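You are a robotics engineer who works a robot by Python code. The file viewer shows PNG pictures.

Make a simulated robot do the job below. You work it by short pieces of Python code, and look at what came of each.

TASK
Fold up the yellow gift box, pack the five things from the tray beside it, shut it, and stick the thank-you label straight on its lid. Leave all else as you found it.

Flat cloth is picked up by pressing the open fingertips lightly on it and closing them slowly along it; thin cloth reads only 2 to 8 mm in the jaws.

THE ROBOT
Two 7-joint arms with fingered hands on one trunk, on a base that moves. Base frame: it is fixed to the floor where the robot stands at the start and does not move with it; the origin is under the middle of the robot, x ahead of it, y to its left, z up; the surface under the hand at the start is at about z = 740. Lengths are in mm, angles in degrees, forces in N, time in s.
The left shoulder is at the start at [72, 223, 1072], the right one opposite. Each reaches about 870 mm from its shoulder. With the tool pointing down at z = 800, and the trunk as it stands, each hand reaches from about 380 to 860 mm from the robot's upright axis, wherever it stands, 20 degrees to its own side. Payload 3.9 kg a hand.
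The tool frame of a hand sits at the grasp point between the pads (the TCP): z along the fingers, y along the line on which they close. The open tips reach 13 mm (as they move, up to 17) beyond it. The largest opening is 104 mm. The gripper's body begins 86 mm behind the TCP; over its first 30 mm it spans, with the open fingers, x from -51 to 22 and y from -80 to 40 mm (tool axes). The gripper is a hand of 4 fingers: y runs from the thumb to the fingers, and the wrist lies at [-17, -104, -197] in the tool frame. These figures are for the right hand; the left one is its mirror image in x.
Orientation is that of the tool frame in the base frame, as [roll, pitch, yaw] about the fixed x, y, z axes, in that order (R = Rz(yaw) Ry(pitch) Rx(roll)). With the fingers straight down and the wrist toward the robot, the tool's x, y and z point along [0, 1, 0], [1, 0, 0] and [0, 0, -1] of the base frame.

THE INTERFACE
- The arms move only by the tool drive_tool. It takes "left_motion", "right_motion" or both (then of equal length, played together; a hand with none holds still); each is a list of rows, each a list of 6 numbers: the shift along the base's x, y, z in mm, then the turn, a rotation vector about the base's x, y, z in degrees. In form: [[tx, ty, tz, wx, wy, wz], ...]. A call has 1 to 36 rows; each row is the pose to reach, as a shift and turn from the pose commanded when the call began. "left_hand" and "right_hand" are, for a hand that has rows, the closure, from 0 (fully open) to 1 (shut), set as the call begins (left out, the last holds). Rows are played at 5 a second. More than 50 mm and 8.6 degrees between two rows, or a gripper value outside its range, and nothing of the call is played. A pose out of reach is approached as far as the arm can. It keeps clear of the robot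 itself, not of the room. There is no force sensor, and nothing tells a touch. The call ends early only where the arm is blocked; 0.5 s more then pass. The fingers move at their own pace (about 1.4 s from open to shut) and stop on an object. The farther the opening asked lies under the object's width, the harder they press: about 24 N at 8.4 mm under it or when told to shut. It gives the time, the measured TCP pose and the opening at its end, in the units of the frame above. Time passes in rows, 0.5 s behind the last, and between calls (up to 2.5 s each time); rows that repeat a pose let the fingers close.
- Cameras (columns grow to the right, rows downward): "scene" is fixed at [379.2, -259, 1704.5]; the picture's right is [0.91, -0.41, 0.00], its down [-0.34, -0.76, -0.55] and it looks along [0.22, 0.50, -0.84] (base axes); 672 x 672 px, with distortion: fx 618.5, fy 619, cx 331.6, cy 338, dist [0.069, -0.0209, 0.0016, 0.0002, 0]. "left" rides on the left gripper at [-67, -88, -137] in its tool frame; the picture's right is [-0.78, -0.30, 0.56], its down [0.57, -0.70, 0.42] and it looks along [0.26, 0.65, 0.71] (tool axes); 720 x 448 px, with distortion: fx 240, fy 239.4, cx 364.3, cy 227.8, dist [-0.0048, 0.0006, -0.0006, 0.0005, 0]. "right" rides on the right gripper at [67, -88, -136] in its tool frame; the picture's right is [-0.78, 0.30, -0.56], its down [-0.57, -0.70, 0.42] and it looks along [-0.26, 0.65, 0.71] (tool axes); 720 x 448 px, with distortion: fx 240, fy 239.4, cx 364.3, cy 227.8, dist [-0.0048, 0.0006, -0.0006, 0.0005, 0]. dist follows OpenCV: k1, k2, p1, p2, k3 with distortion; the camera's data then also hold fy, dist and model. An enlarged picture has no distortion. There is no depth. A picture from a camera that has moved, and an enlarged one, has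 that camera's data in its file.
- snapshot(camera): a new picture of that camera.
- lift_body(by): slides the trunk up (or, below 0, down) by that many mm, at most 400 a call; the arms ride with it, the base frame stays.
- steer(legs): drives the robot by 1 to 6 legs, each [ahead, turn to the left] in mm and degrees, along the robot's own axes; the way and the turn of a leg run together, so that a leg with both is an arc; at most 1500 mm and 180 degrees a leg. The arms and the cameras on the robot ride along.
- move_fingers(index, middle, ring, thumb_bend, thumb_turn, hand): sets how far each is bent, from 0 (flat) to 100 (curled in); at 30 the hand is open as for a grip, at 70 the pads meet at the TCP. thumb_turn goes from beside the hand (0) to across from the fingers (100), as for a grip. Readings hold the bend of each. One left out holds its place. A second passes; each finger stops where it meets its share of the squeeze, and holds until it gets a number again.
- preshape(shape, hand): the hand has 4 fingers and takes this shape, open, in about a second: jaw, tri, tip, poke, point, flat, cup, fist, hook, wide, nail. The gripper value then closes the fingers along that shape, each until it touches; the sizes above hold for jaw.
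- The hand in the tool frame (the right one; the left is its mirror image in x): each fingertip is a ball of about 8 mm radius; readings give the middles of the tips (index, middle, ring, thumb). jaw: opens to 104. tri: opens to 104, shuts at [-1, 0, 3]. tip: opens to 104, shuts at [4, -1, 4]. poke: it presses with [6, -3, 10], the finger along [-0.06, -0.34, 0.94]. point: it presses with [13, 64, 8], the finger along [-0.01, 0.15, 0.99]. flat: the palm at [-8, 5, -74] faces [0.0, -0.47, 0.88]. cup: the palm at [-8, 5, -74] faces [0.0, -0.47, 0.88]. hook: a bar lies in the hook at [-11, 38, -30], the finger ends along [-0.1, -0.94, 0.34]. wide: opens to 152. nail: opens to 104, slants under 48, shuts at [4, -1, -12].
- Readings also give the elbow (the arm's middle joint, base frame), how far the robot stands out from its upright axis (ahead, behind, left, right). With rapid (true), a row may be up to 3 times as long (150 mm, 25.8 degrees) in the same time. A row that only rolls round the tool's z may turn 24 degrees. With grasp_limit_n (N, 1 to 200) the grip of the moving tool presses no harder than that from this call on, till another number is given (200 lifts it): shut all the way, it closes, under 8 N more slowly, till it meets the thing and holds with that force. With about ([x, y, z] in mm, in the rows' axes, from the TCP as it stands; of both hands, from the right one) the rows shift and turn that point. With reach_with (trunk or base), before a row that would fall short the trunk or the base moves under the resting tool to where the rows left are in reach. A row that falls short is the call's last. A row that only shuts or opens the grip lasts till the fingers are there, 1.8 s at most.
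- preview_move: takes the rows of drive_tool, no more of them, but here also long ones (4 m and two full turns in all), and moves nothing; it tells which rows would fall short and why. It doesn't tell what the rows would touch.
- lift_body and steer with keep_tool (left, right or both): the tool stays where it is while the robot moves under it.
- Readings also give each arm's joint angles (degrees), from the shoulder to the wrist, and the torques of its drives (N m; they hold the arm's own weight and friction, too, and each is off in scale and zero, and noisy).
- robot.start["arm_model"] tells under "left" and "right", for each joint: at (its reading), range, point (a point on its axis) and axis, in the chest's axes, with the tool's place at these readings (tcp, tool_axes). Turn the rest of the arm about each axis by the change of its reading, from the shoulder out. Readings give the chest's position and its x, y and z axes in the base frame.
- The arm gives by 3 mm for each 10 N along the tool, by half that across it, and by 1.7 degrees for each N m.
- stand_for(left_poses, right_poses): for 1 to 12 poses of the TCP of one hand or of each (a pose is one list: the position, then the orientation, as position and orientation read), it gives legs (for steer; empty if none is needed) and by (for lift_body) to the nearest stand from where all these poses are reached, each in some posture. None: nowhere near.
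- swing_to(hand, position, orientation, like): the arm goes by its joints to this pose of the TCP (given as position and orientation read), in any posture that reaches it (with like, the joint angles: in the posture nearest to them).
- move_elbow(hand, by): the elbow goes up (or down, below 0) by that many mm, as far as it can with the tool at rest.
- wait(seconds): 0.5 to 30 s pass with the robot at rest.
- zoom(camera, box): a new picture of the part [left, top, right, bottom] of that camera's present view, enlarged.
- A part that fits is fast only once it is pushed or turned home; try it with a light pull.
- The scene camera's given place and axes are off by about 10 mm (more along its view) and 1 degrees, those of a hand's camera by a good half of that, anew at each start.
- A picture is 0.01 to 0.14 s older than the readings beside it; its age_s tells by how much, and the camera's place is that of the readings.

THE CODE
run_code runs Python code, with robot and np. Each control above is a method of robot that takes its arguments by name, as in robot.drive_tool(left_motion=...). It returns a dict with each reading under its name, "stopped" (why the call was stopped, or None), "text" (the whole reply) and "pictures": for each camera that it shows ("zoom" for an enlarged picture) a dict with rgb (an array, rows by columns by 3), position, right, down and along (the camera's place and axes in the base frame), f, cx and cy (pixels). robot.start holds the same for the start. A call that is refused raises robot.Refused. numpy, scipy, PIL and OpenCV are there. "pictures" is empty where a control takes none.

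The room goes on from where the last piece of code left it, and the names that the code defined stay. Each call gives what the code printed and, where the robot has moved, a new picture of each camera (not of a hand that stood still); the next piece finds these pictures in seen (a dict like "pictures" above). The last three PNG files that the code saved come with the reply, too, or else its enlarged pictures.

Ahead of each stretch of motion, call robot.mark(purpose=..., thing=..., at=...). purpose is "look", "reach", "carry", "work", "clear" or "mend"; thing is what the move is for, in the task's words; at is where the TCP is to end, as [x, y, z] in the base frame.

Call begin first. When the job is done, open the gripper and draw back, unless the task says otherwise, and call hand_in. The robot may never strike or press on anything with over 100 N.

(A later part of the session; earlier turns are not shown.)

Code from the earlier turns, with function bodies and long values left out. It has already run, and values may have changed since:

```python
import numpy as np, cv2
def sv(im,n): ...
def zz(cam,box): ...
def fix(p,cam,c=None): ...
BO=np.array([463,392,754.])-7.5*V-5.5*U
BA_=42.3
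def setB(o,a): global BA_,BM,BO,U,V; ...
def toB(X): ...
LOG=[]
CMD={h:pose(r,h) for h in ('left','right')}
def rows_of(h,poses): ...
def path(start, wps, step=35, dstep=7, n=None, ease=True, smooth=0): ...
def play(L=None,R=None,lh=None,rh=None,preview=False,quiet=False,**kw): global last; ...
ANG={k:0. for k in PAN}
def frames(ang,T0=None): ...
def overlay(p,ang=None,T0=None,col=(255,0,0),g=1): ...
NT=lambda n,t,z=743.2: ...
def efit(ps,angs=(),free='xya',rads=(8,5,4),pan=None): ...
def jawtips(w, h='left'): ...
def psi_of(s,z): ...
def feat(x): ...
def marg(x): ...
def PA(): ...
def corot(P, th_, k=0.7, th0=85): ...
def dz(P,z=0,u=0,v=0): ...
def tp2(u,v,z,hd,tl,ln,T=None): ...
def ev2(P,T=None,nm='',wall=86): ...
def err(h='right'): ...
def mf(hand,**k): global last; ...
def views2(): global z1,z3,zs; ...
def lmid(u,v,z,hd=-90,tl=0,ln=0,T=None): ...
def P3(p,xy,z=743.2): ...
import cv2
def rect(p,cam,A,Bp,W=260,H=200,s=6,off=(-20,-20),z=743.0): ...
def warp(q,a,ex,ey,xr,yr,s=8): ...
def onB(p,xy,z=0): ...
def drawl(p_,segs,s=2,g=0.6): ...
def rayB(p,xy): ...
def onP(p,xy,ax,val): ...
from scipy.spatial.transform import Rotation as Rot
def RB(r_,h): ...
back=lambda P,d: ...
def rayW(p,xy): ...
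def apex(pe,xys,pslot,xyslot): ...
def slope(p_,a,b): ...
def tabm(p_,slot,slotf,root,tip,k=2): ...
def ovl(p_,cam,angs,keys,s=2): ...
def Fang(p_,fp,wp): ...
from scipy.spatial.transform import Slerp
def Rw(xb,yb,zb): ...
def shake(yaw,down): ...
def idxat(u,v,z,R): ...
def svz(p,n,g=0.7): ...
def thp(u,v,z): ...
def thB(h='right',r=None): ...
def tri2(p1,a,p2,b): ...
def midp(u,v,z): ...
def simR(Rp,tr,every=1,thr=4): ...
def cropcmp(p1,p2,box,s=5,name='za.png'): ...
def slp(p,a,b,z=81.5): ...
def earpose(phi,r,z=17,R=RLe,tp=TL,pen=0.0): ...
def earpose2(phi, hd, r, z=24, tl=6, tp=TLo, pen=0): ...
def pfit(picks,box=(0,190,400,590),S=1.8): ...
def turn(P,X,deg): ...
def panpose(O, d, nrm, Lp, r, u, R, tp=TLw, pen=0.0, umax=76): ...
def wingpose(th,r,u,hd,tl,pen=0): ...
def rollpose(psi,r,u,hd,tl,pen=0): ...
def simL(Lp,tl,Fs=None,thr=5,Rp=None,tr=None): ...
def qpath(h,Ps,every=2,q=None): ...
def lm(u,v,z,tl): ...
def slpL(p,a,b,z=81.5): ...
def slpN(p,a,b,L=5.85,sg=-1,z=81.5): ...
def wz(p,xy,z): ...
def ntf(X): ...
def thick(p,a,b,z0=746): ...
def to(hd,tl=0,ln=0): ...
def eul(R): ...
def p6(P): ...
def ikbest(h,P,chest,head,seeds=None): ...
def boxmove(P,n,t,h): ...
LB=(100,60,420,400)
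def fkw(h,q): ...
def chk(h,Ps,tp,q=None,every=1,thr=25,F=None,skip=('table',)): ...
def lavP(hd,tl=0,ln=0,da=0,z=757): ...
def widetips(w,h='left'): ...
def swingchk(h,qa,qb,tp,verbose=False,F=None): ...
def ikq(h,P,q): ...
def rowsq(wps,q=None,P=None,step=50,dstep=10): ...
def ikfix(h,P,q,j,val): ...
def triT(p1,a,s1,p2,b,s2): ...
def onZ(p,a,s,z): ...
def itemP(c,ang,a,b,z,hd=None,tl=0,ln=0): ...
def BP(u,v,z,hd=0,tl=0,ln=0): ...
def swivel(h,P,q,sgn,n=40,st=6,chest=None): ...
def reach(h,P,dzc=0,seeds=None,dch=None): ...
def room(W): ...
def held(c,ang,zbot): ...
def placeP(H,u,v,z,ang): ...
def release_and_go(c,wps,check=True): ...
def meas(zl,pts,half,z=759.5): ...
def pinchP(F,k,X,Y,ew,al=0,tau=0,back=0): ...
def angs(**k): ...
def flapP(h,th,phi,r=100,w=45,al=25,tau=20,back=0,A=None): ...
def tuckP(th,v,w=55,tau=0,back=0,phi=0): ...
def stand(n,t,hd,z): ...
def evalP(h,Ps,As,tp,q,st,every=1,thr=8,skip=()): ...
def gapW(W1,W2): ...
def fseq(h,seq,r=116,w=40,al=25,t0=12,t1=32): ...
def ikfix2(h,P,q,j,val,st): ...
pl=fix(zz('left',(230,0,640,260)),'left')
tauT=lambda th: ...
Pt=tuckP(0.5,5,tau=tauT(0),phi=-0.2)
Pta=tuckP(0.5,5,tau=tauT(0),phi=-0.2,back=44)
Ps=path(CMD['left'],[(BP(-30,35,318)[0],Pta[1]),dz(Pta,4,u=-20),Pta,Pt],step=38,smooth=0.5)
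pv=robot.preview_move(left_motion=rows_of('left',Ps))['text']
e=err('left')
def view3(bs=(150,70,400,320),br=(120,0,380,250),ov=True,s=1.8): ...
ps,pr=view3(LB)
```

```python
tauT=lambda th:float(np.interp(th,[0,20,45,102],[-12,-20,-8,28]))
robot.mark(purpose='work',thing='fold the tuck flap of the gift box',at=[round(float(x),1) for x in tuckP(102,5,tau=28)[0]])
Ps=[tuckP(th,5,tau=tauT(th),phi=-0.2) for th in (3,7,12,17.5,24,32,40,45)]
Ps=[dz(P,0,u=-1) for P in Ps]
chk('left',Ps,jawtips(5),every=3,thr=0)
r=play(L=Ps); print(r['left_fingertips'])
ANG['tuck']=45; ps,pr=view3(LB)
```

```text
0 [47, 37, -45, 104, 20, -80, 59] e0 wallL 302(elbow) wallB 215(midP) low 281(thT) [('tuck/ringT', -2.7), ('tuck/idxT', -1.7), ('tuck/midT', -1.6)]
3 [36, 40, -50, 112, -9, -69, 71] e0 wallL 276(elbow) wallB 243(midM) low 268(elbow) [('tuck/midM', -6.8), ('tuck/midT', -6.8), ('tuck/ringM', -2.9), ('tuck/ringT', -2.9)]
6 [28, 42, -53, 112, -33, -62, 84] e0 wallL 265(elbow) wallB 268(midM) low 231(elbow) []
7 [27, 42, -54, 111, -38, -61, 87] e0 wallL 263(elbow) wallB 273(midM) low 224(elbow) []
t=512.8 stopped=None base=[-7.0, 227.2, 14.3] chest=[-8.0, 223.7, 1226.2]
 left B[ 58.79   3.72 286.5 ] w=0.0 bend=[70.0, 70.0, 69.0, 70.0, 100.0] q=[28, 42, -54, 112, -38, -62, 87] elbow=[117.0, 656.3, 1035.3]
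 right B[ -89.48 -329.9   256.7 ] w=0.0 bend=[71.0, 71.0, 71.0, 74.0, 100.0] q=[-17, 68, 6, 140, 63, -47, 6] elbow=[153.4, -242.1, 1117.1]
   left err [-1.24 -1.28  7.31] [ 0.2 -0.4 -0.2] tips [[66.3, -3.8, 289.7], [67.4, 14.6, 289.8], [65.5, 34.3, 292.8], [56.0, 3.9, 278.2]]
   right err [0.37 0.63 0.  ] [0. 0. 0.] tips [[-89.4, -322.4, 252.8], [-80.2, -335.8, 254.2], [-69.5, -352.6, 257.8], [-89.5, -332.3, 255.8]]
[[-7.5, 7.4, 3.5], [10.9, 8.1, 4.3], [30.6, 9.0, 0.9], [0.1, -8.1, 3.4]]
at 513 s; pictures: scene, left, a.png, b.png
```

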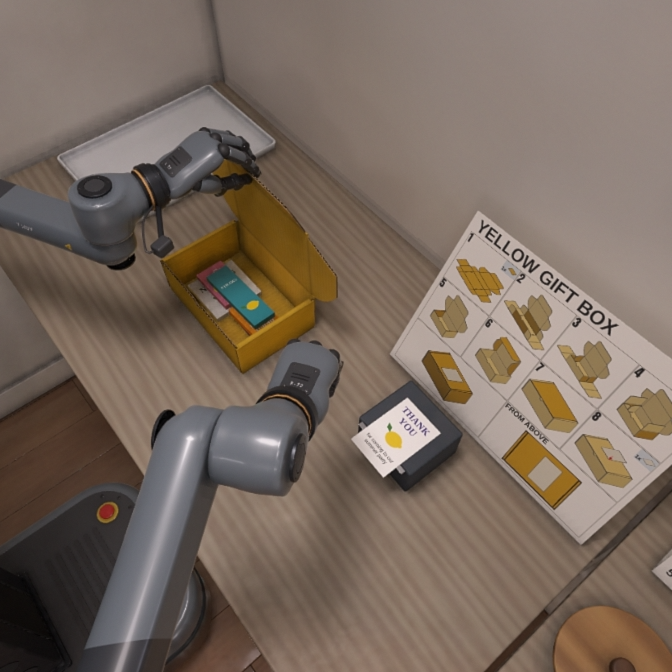

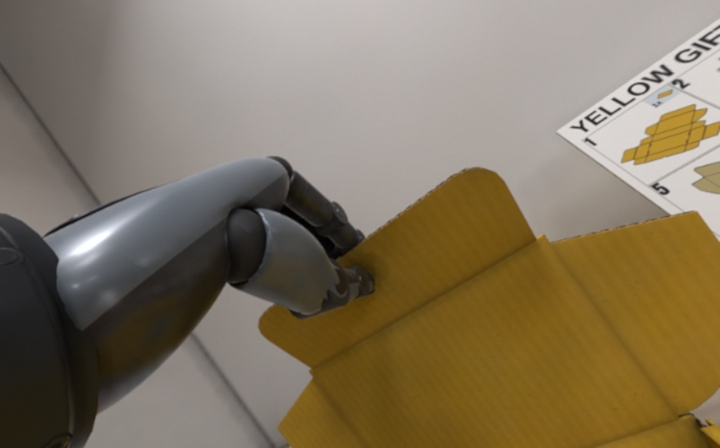

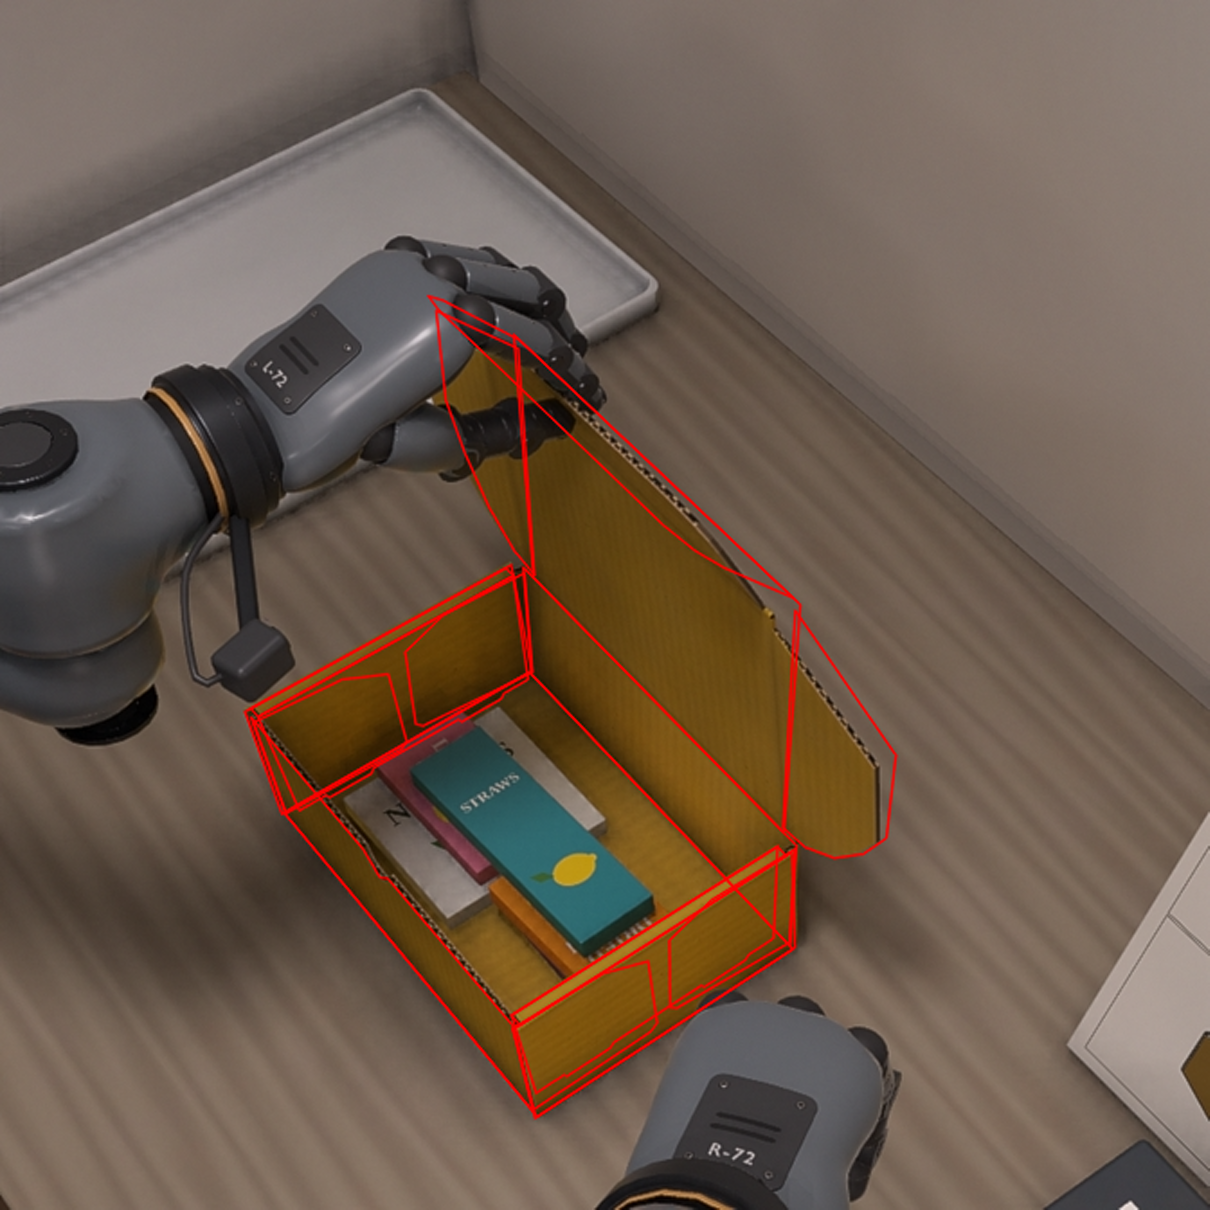

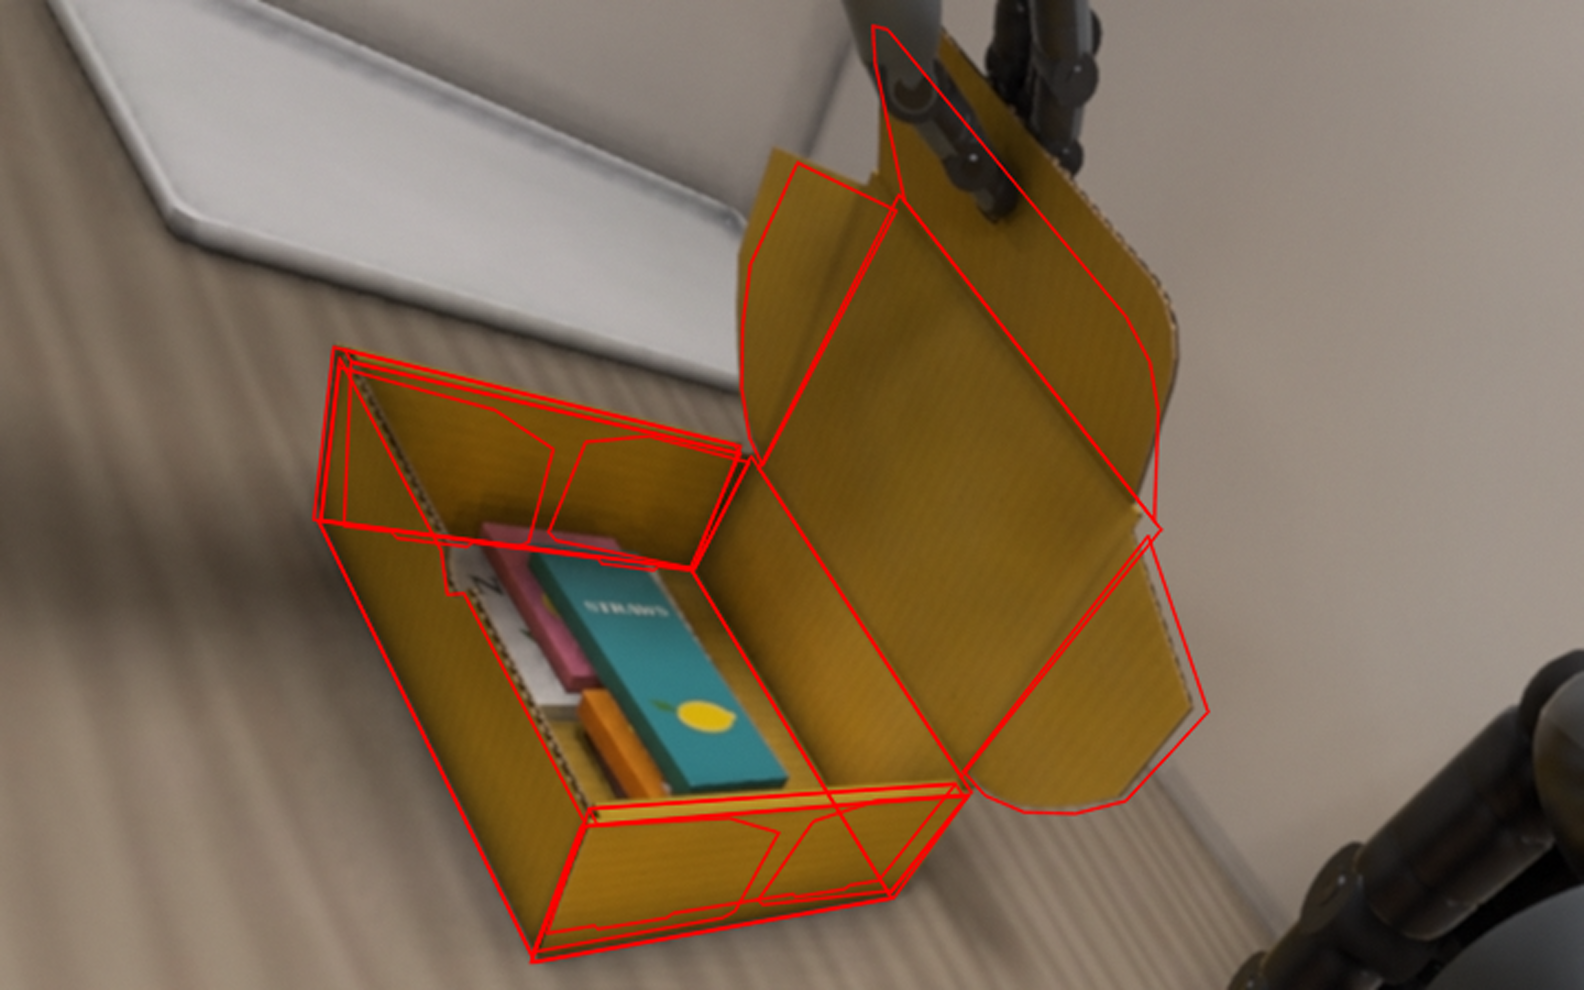

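```python
ANG.update(tuck=24,lid=5.5)
pl=fix(zz('left',(230,140,720,448)),'left')
efit([ps,pr,pl],angs=('K','lid','tuck'),rads=(8,5,3))
print([np.round(x['left_joint torques'],2).tolist() for x in LOG[-3:]])
F=frames(ANG); tb=thB('left'); 
for x in tb: print(np.round((BO+BM@x-F['tuck'][1])@F['tuck'][0],1))
sv(cv2.resize(overlay(pr),None,fx=2.2,fy=2.2,interpolation=cv2.INTER_CUBIC),'b.png')
```

```text
n,t [614.9 297.6] head 0.1 zrp [0. 0. 0.] {'K': 85.7, 'lid': 5.8, 'tuck': 22.3} med res 0.74 {'base': 56, 'F': 49, 'K': 10, 'lid': 2, 'tuck': 52, 'eLF': 11, 'eLB': 4, 'eRB': 16, 'dL': 24, 'dR': 34, 'sL': 42, 'pL': 22, 'iL': 6, 'sR': 32, 'pR': 9, 'iR': 9, 'eRF': 5}
[[16.8, 4.04, 8.47, 4.04, -1.32, 0.31, 0.08], [16.65, 3.39, 8.29, 3.55, -1.29, 0.21, 0.08], [6.51, 2.37, 3.41, 2.33, 0.9, 0.11, 0.02]]
[371.   -4.9  -7.1]
[370.5  13.5  -8.2]
[374.   33.2  -7.8]
[364.6   2.8   6.9]
at 513 s; pictures: b.png
```

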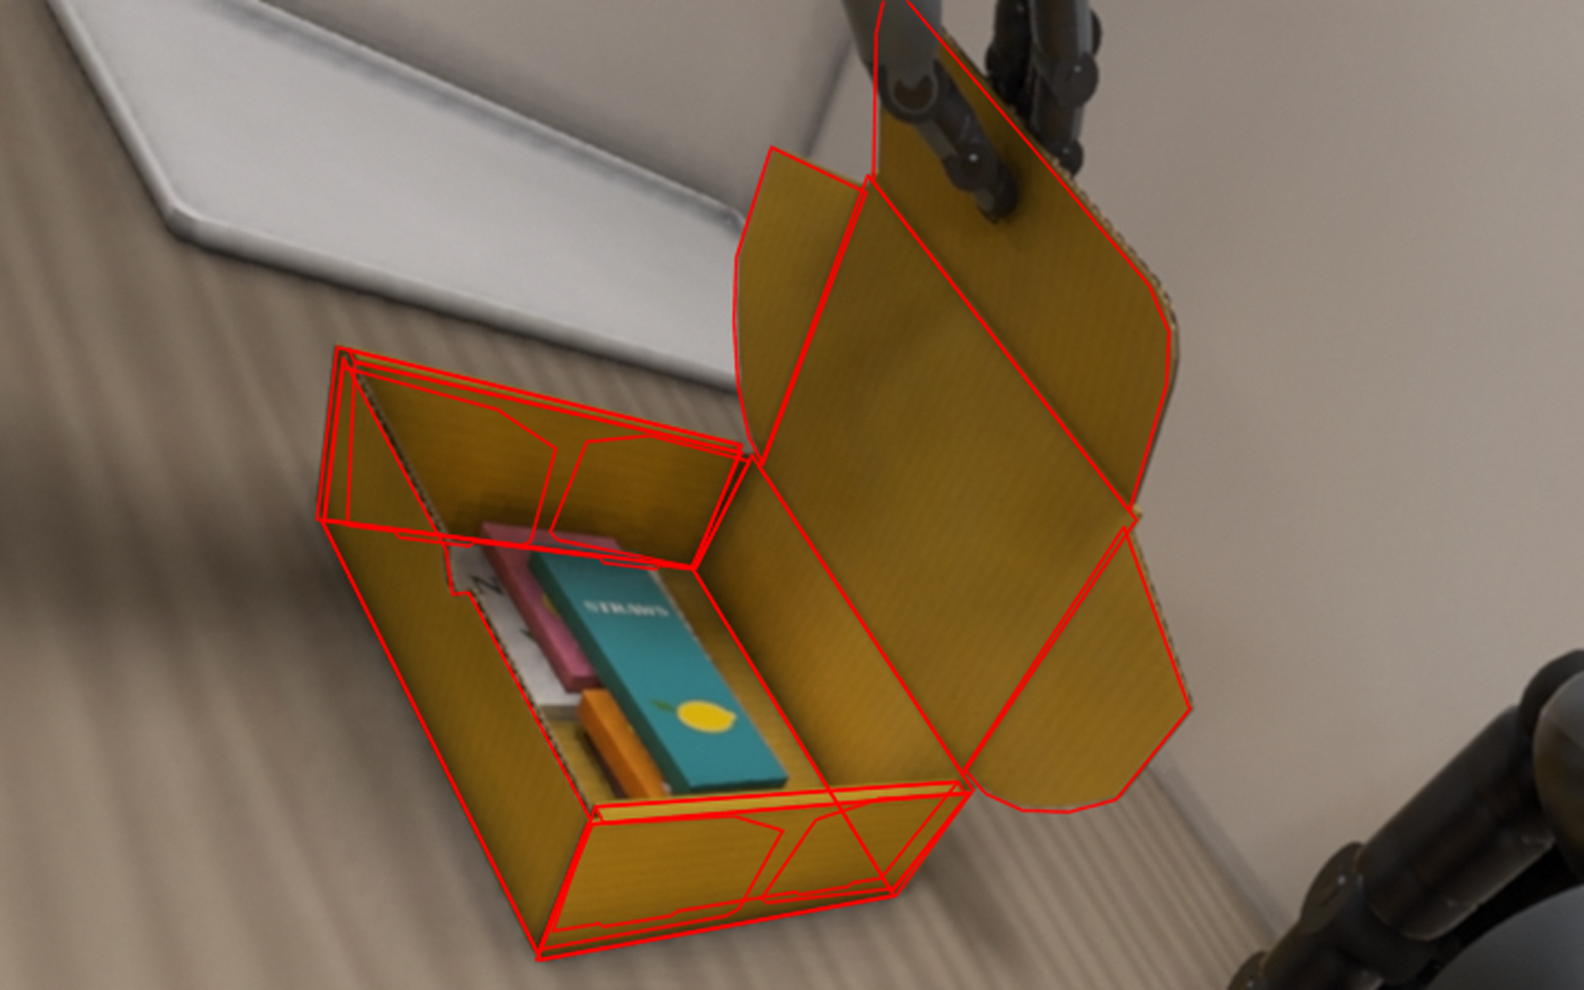

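```python
Ps=[dz(tuckP(th,4,w=54,tau=tauT(th),phi=0),0,u=-2) for th in (48,53,59,65,70,73)]
r=play(L=Ps); print(r['left_fingertips'],r['left_joint torques'])
ANG.update(tuck=70,lid=1); ps,pr=view3(LB)
pl=fix(zz('left',(230,100,720,448)),'left')
efit([ps,pr,pl],angs=('K','lid','tuck'),rads=(10,5,3))
ps,pr=view3(LB)
```

```text
t=514.4 stopped=None base=[-7.0, 227.2, 14.3] chest=[-6.8, 225.3, 1225.8]
 left B[ 41.35   2.26 260.8 ] w=0.0 bend=[70.0, 70.0, 70.0, 70.0, 100.0] q=[23, 41, -57, 106, -60, -60, 102] elbow=[93.5, 648.2, 1019.1]
 right B[ -92.29 -329.93  257.6 ] w=0.0 bend=[71.0, 71.0, 71.0, 74.0, 100.0] q=[-17, 68, 6, 140, 63, -47, 7] elbow=[153.4, -242.1, 1117.1]
   left err [-0.52 -1.74  4.09] [ 0.4  -0.23 -0.02] tips [[48.3, -4.3, 263.7], [46.7, 13.4, 265.4], [44.7, 31.9, 267.6], [40.1, 2.4, 252.1]]
   right err [0.49 1.11 0.9 ] [-0.06  0.08  0.  ] tips [[-92.2, -322.4, 253.7], [-83.1, -335.9, 255.1], [-72.4, -352.7, 258.7], [-92.3, -332.3, 256.7]]
[[-6.5, 6.1, 4.5], [11.2, 6.6, 2.3], [29.7, 7.4, -0.5], [0.1, -8.1, 3.4]] [7.76, 1.98, 4.74, 3.79, 0.29, 0.23, 0.13]
n,t [613.9 297.3] head 0.2 zrp [0. 0. 0.] {'K': 86.2, 'lid': -0.6, 'tuck': 69.2} med res 0.72 {'base': 55, 'F': 49, 'K': 10, 'lid': 19, 'tuck': 46, 'eLF': 9, 'eRF': 6, 'eLB': 5, 'eRB': 16, 'dL': 22, 'dR': 34, 'sL': 37, 'pL': 22, 'iL': 10, 'sR': 31, 'pR': 9, 'iR': 9}
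at 514 s; pictures: scene, left, a.png, b.png
```

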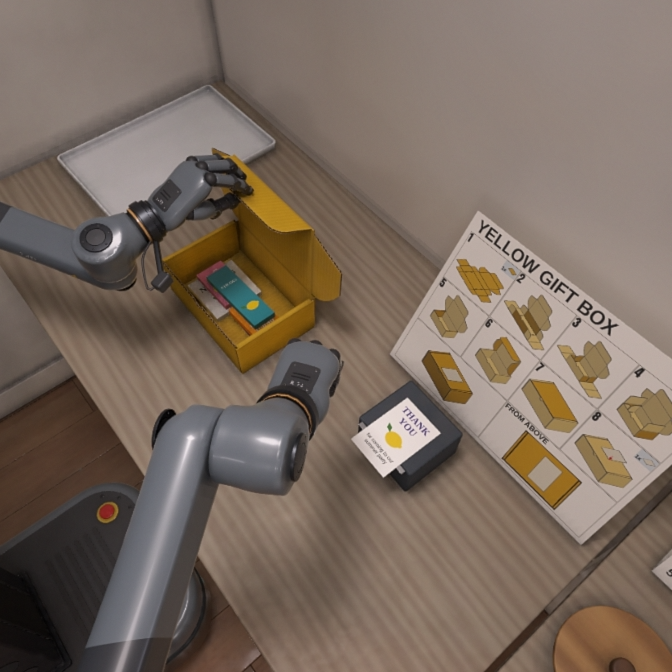

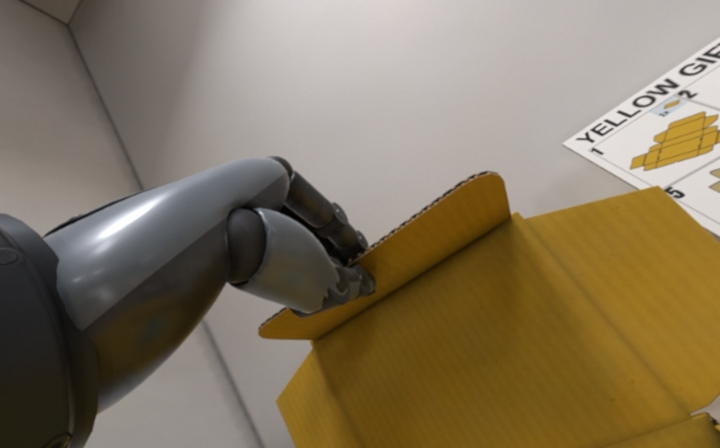

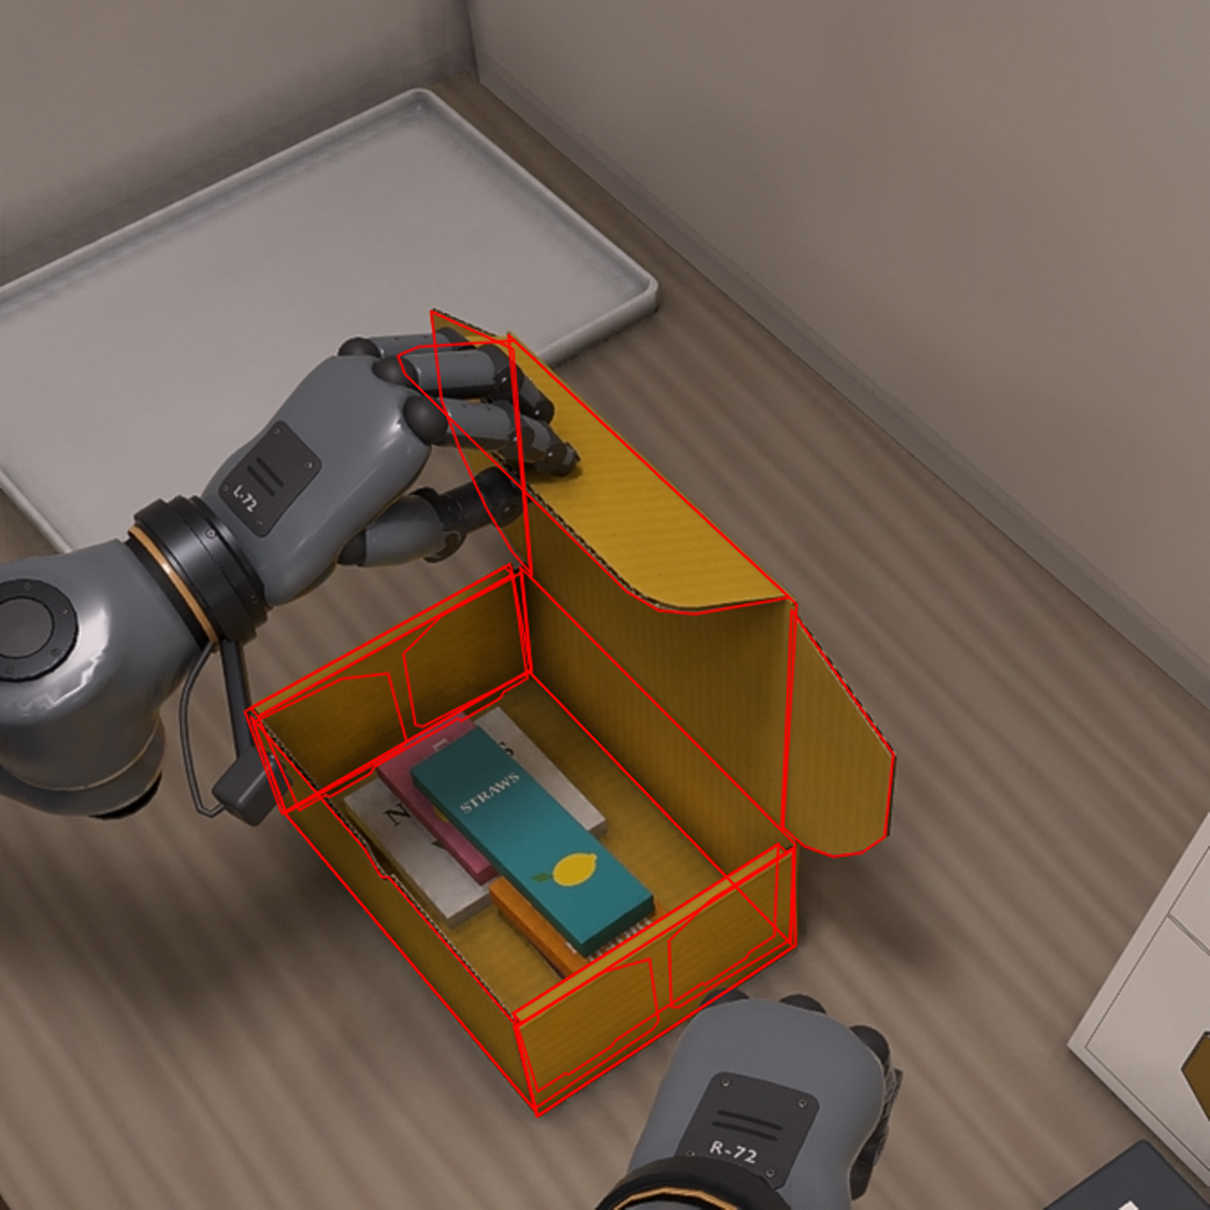

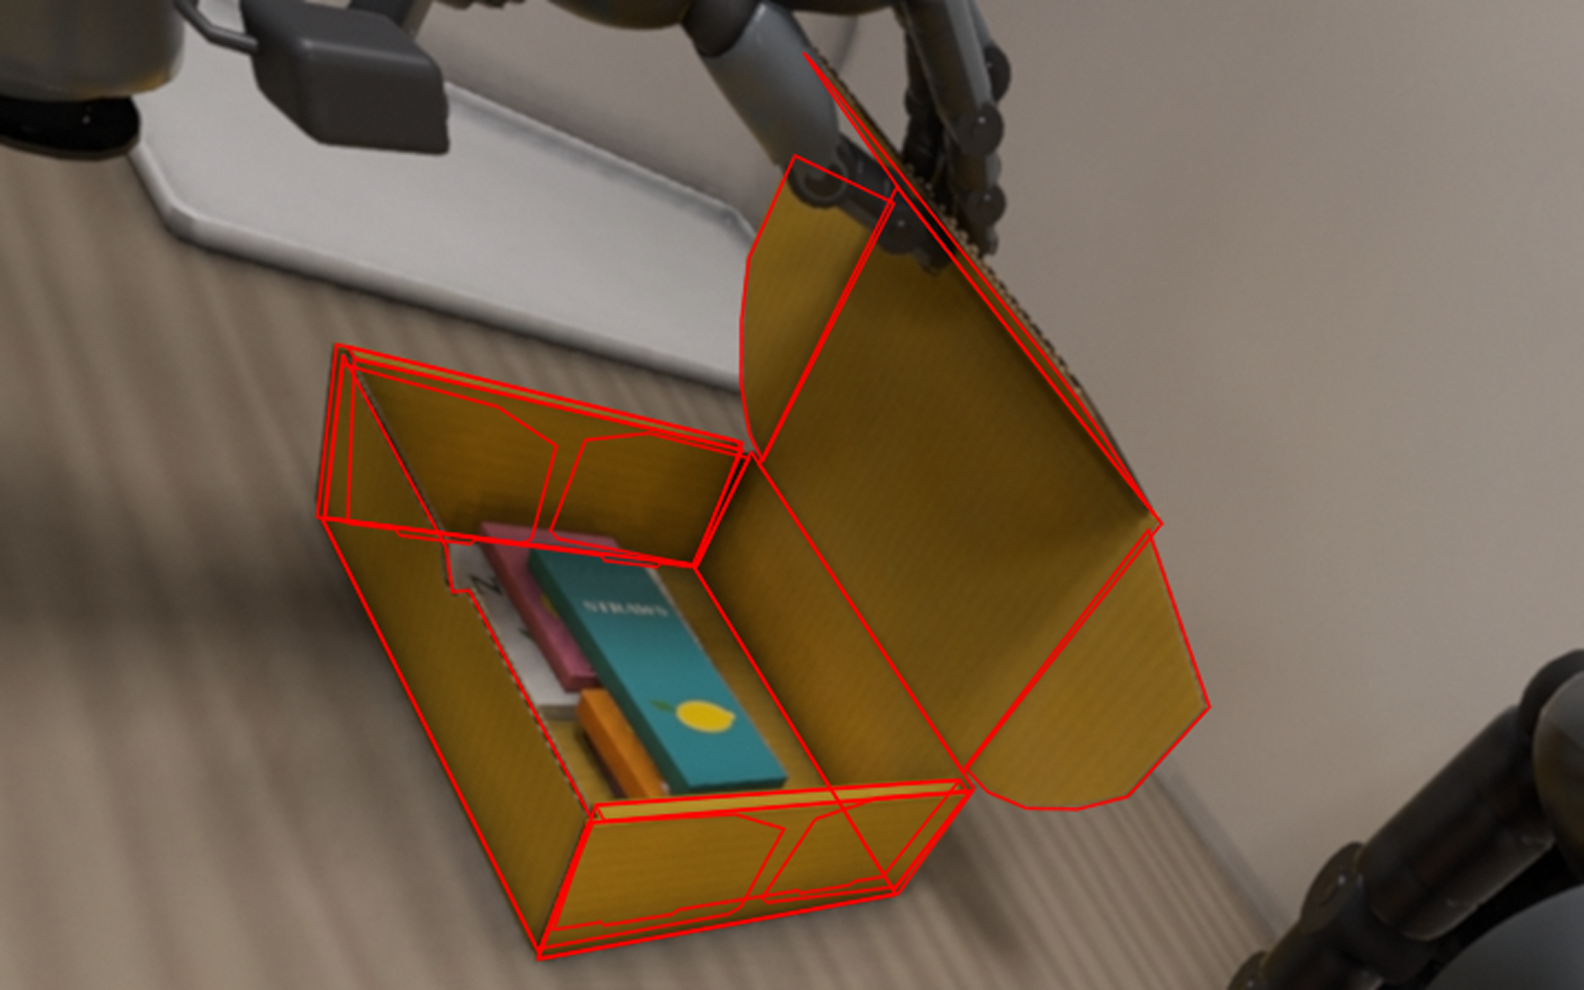

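```python
ANG.update(K=85.7,lid=0)
Ps=[dz(tuckP(th,3,w=54,tau=tauT(th),phi=0),0,u=-2) for th in (77,83,90,96,101,104)]
r=play(L=Ps); print(r['left_fingertips'],r['left_joint torques'])
ANG.update(tuck=100,lid=0); ps,pr=view3(LB)
pl=fix(zz('left',(230,100,720,448)),'left')
efit([ps,pr,pl],angs=('K','lid','tuck'),rads=(10,5,3))
ps,pr=view3(LB)
```

```text
t=516.1 stopped=None base=[-7.0, 227.2, 14.3] chest=[-6.9, 225.3, 1225.8]
 left B[ 38.4    1.56 232.6 ] w=0.0 bend=[70.0, 70.0, 71.0, 70.0, 100.0] q=[23, 39, -61, 93, -82, -65, 122] elbow=[96.3, 639.6, 1012.8]
 right B[ -91.66 -329.54  257.6 ] w=0.0 bend=[71.0, 71.0, 71.0, 74.0, 100.0] q=[-17, 68, 6, 140, 63, -47, 7] elbow=[153.4, -242.1, 1117.1]
   left err [ 0.5  -1.44  5.28] [-0.1  -0.5  -0.17] tips [[44.5, -4.9, 237.0], [42.6, 12.8, 238.2], [40.8, 31.1, 238.6], [38.8, 1.7, 222.6]]
   right err [0.4  1.14 0.9 ] [-0.06  0.08  0.  ] tips [[-91.5, -322.0, 253.7], [-82.4, -335.5, 255.1], [-71.8, -352.4, 258.7], [-91.7, -331.9, 256.7]]
[[-6.5, 6.1, 4.5], [11.2, 6.6, 2.3], [29.5, 6.5, 0.3], [0.2, -9.4, 3.4]] [6.77, 2.17, 3.18, 3.77, 0.51, 0.71, 0.11]
n,t [614.4 296.2] head 0.2 zrp [0. 0. 0.] {'K': 86.5, 'lid': -1.6, 'tuck': 100.7} med res 0.71 {'base': 54, 'F': 44, 'K': 11, 'lid': 29, 'tuck': 51, 'eLF': 7, 'eRF': 6, 'eLB': 7, 'eRB': 16, 'dL': 26, 'dR': 37, 'sL': 22, 'iL': 14, 'sR': 31, 'pR': 9, 'iR': 9, 'pL': 11}
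at 516 s; pictures: scene, left, a.png, b.png
```

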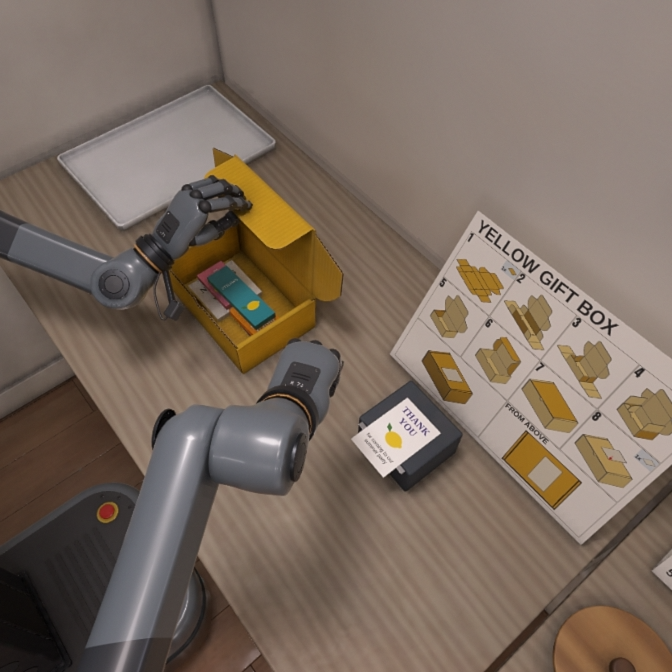

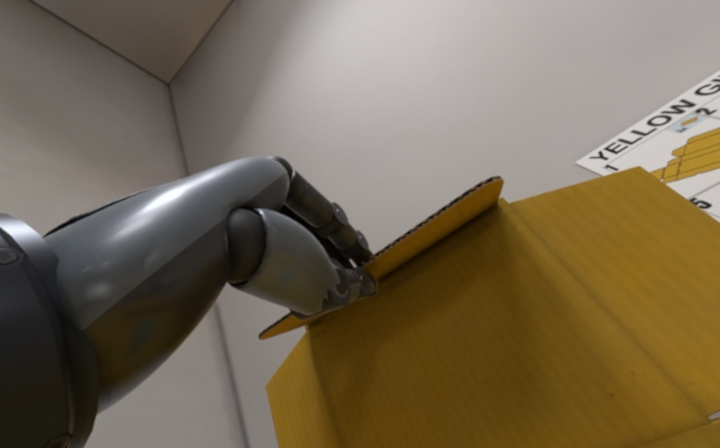

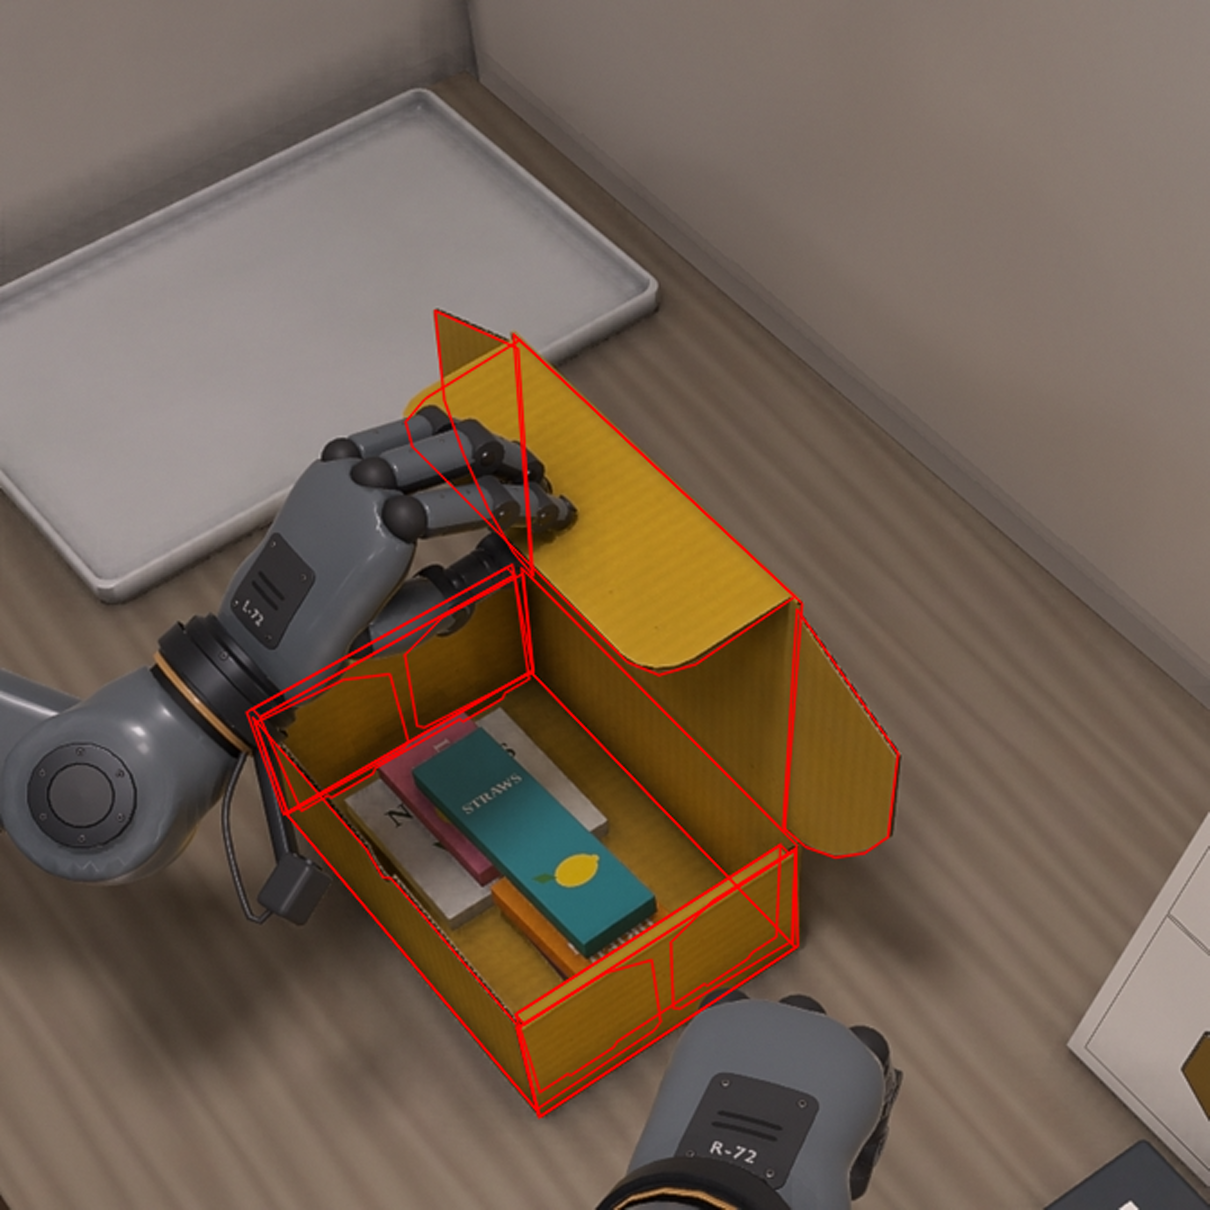

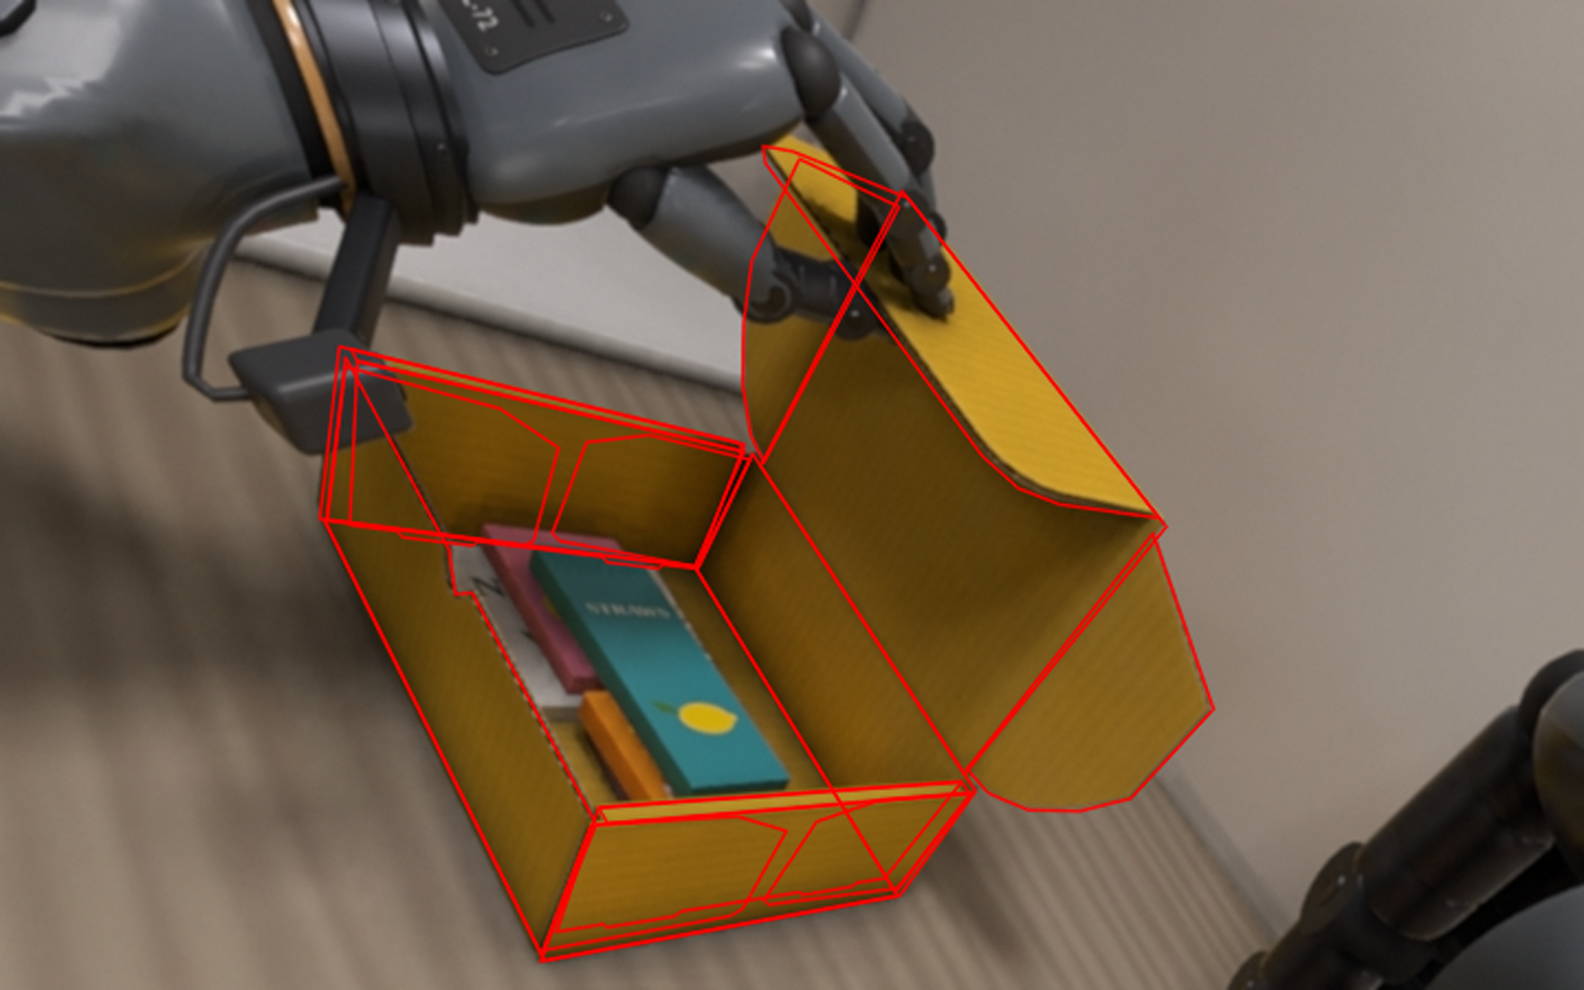

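```python
ANG.update(K=85.8,lid=-0.4,tuck=56)
RW=dict(r=118,w=36,al=25)
def fP(h,th,ph,tau=None,back=0,**k):
    kk=dict(RW); kk.update(k)
    return flapP(h,th,ph,tau=(12+20*min(max(th,0)/80,1)) if tau is None else tau,back=back,**kk)
L1=[dz(tuckP(th,3,w=54,tau=ta,phi=0),0,u=-2) for th,ta in ((100,27),(92,22),(82,15),(72,8),(65,4))]
Pb=tuckP(62,10,w=54,tau=8,phi=0,back=48)
HL=fP('left',0,-0.4,back=44); HR=fP('right',1,-0.4,back=44)
print(toB(Pb[0]),toB(HL[0]),toB(HR[0]))
mid=(BP(15,150,290)[0],Slerp([0,1],Rot.from_matrix([Pb[1],HL[1]]))(0.6).as_matrix())
L2=path(L1[-1],[Pb,mid,dz(HL,12,u=-14),HL],step=36,dstep=7.5,smooth=0.6)
chk('left',L1+L2,jawtips(38),every=2,thr=14)
R2=path(CMD['right'],[dz(HR,20,u=-45,v=-15),dz(HR,10,u=-14),HR],step=30,dstep=6,smooth=0.6,n=len(L2))
chk('right',R2,jawtips(38,'right'),every=2,thr=14)
```

```text
[  7.76  10.   291.83] [ 99.56 163.04 241.11] [  98.6  -163.06  241.18]
0 [22, 39, -60, 95, -77, -64, 118] e0 wallL 270(elbow) wallB 290(midT) low 111(j6) [('tuck/midM', -3.1), ('tuck/midT', -3.1), ('tuck/ringM', -0.2), ('tuck/ringT', -0.2)]
2 [22, 41, -58, 102, -67, -61, 108] e0 wallL 264(elbow) wallB 287(midT) low 145(j6) [('tuck/idxM', -8.4), ('tuck/ringT', -8.1), ('tuck/idxT', -7.9), ('tuck/midT', -7.3)]
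4 [23, 41, -56, 107, -56, -60, 99] e0 wallL 263(elbow) wallB 279(midT) low 180(j6) [('tuck/idxT', 7.5), ('tuck/ringT', 7.6), ('tuck/midT', 7.9), ('tuck/idxM', 9.0)]
6 [22, 45, -54, 119, -44, -65, 88] e0 wallL 247(elbow) wallB 307(midT) low 220(elbow) [('tuck/idxT', 11.7), ('tuck/midT', 11.8)]
8 [20, 55, -46, 129, -18, -62, 82] e0 wallL 205(elbow) wallB 307(midM) low 264(thT) [('tuck/midT', 9.6), ('tuck/idxT', 11.5), ('tuck/ringT', 11.7)]
10 [19, 68, -36, 131, 12, -55, 77] e0 wallL 168(elbow) wallB 299(midM) low 268(thT) [('tuck/idxT', 7.4), ('tuck/midT', 12.3)]
12 [23, 78, -31, 126, 46, -50, 65] e0 wallL 152(elbow) wallB 286(midP) low 271(thT) []
14 [36, 70, -34, 109, 70, -58, 48] e0 wallL 175(elbow) wallB 242(midP) low 247(ringT) []
16 [47, 59, -37, 87, 82, -69, 35] e0 wallL 214(elbow) wallB 203(midP) low 220(ringT) []
17 [48, 57, -38, 84, 82, -68, 33] e0 wallL 222(elbow) wallB 193(midP) low 211(ringT) []
0 [-14, 68, 3, 139, 62, -48, 10] e0 wallL 910(idxM) wallB 384(ringM) low 238(thT) []
2 [2, 66, -9, 134, 59, -57, 23] e0 wallL 884(idxM) wallB 353(ringP) low 241(thT) []
4 [17, 60, -18, 127, 58, -65, 33] e0 wallL 854(idxT) wallB 319(ringP) low 243(ringT) []
6 [28, 53, -25, 118, 58, -72, 42] e0 wallL 824(idxT) wallB 288(ringP) low 238(ringT) []
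8 [38, 46, -29, 107, 60, -77, 49] e0 wallL 794(idxT) wallB 256(midP) low 234(ringT) []
10 [45, 39, -33, 95, 60, -78, 52] e0 wallL 767(idxT) wallB 219(midP) low 225(ringT) []
12 [49, 36, -34, 87, 60, -76, 48] e0 wallL 761(idxT) wallB 193(midP) low 211(ringT) []
at 516 s; pictures: none, as the robot has not moved
```

```python
robot.mark(purpose='clear',thing='tuck flap of the gift box',at=[round(float(x),1) for x in Pb[0]])
r=play(L=L1,lh=0.76,quiet=True); print(r['left_width'],err('left'))
Pb=tuckP(62,10,w=54,tau=8,phi=0,back=54); mid=(BP(6,152,290)[0],mid[1])
L2=path(L1[-1],[Pb,mid,dz(HL,12,u=-14),HL],step=36,dstep=7.5,smooth=0.6)
R2=path(CMD['right'],[dz(HR,20,u=-45,v=-15),dz(HR,10,u=-14),HR],step=30,dstep=6,smooth=0.6,n=len(L2))
if r['left_width']>25:
    robot.mark(purpose='reach',thing='both dust flaps of the lid',at=[round(float(x),1) for x in fP('right',1,0)[0]])
    r=play(L=L2,R=R2,rh=0.64)
def view3(bs=LB,br=(150,100,600,420),bl=(120,100,570,420),ov=True,s=1.8):
    ps=fix(zz('scene',bs),'scene'); pr=fix(zz('right',br),'right'); pl=fix(zz('left',bl),'left')
    f=lambda p:overlay(p) if ov else p['rgb']
    sv(cv2.resize(f(ps),None,fx=s,fy=s,interpolation=cv2.INTER_CUBIC),'a.png'); sv(cv2.resize(f(pr),None,fx=1.8,fy=1.8,interpolation=cv2.INTER_CUBIC),'b.png'); sv(cv2.resize(f(pl),None,fx=1.8,fy=1.8,interpolation=cv2.INTER_CUBIC),'c.png'); return ps,pr,pl
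ps,pr,pl=view3(br=(0,0,720,448),bl=(0,0,720,448))
```

```text
38.4 (array([ 2.12, -1.66,  0.9 ]), np.float64(0.14371226864316483))
t=521.3 stopped=None base=[-6.9, 227.2, 14.3] chest=[-5.4, 225.2, 1224.9]
 left B[ 99.13 162.25 240.5 ] w=38.4 bend=[56.0, 56.0, 56.0, 55.0, 100.0] q=[48, 57, -38, 84, 82, -68, 33] elbow=[154.8, 707.8, 1150.7]
 right B[  98.74 -161.32  241.1 ] w=35.2 bend=[56.0, 56.0, 56.0, 57.0, 100.0] q=[49, 37, -36, 87, 61, -75, 49] elbow=[378.5, -32.5, 1100.0]
   left err [-0.43 -0.79 -0.61] [-0.18 -0.07 -0.09] tips [[123.5, 150.1, 234.4], [121.9, 169.2, 226.5], [123.5, 189.2, 219.6], [72.0, 163.4, 244.4]]
   right err [ 0.14  1.74 -0.08] [0.17 0.15 0.04] tips [[122.7, -149.7, 235.0], [123.7, -167.5, 226.4], [122.5, -188.0, 221.2], [72.6, -161.7, 246.1]]
at 521 s; pictures: scene, right, left, a.png, b.png, c.png
```

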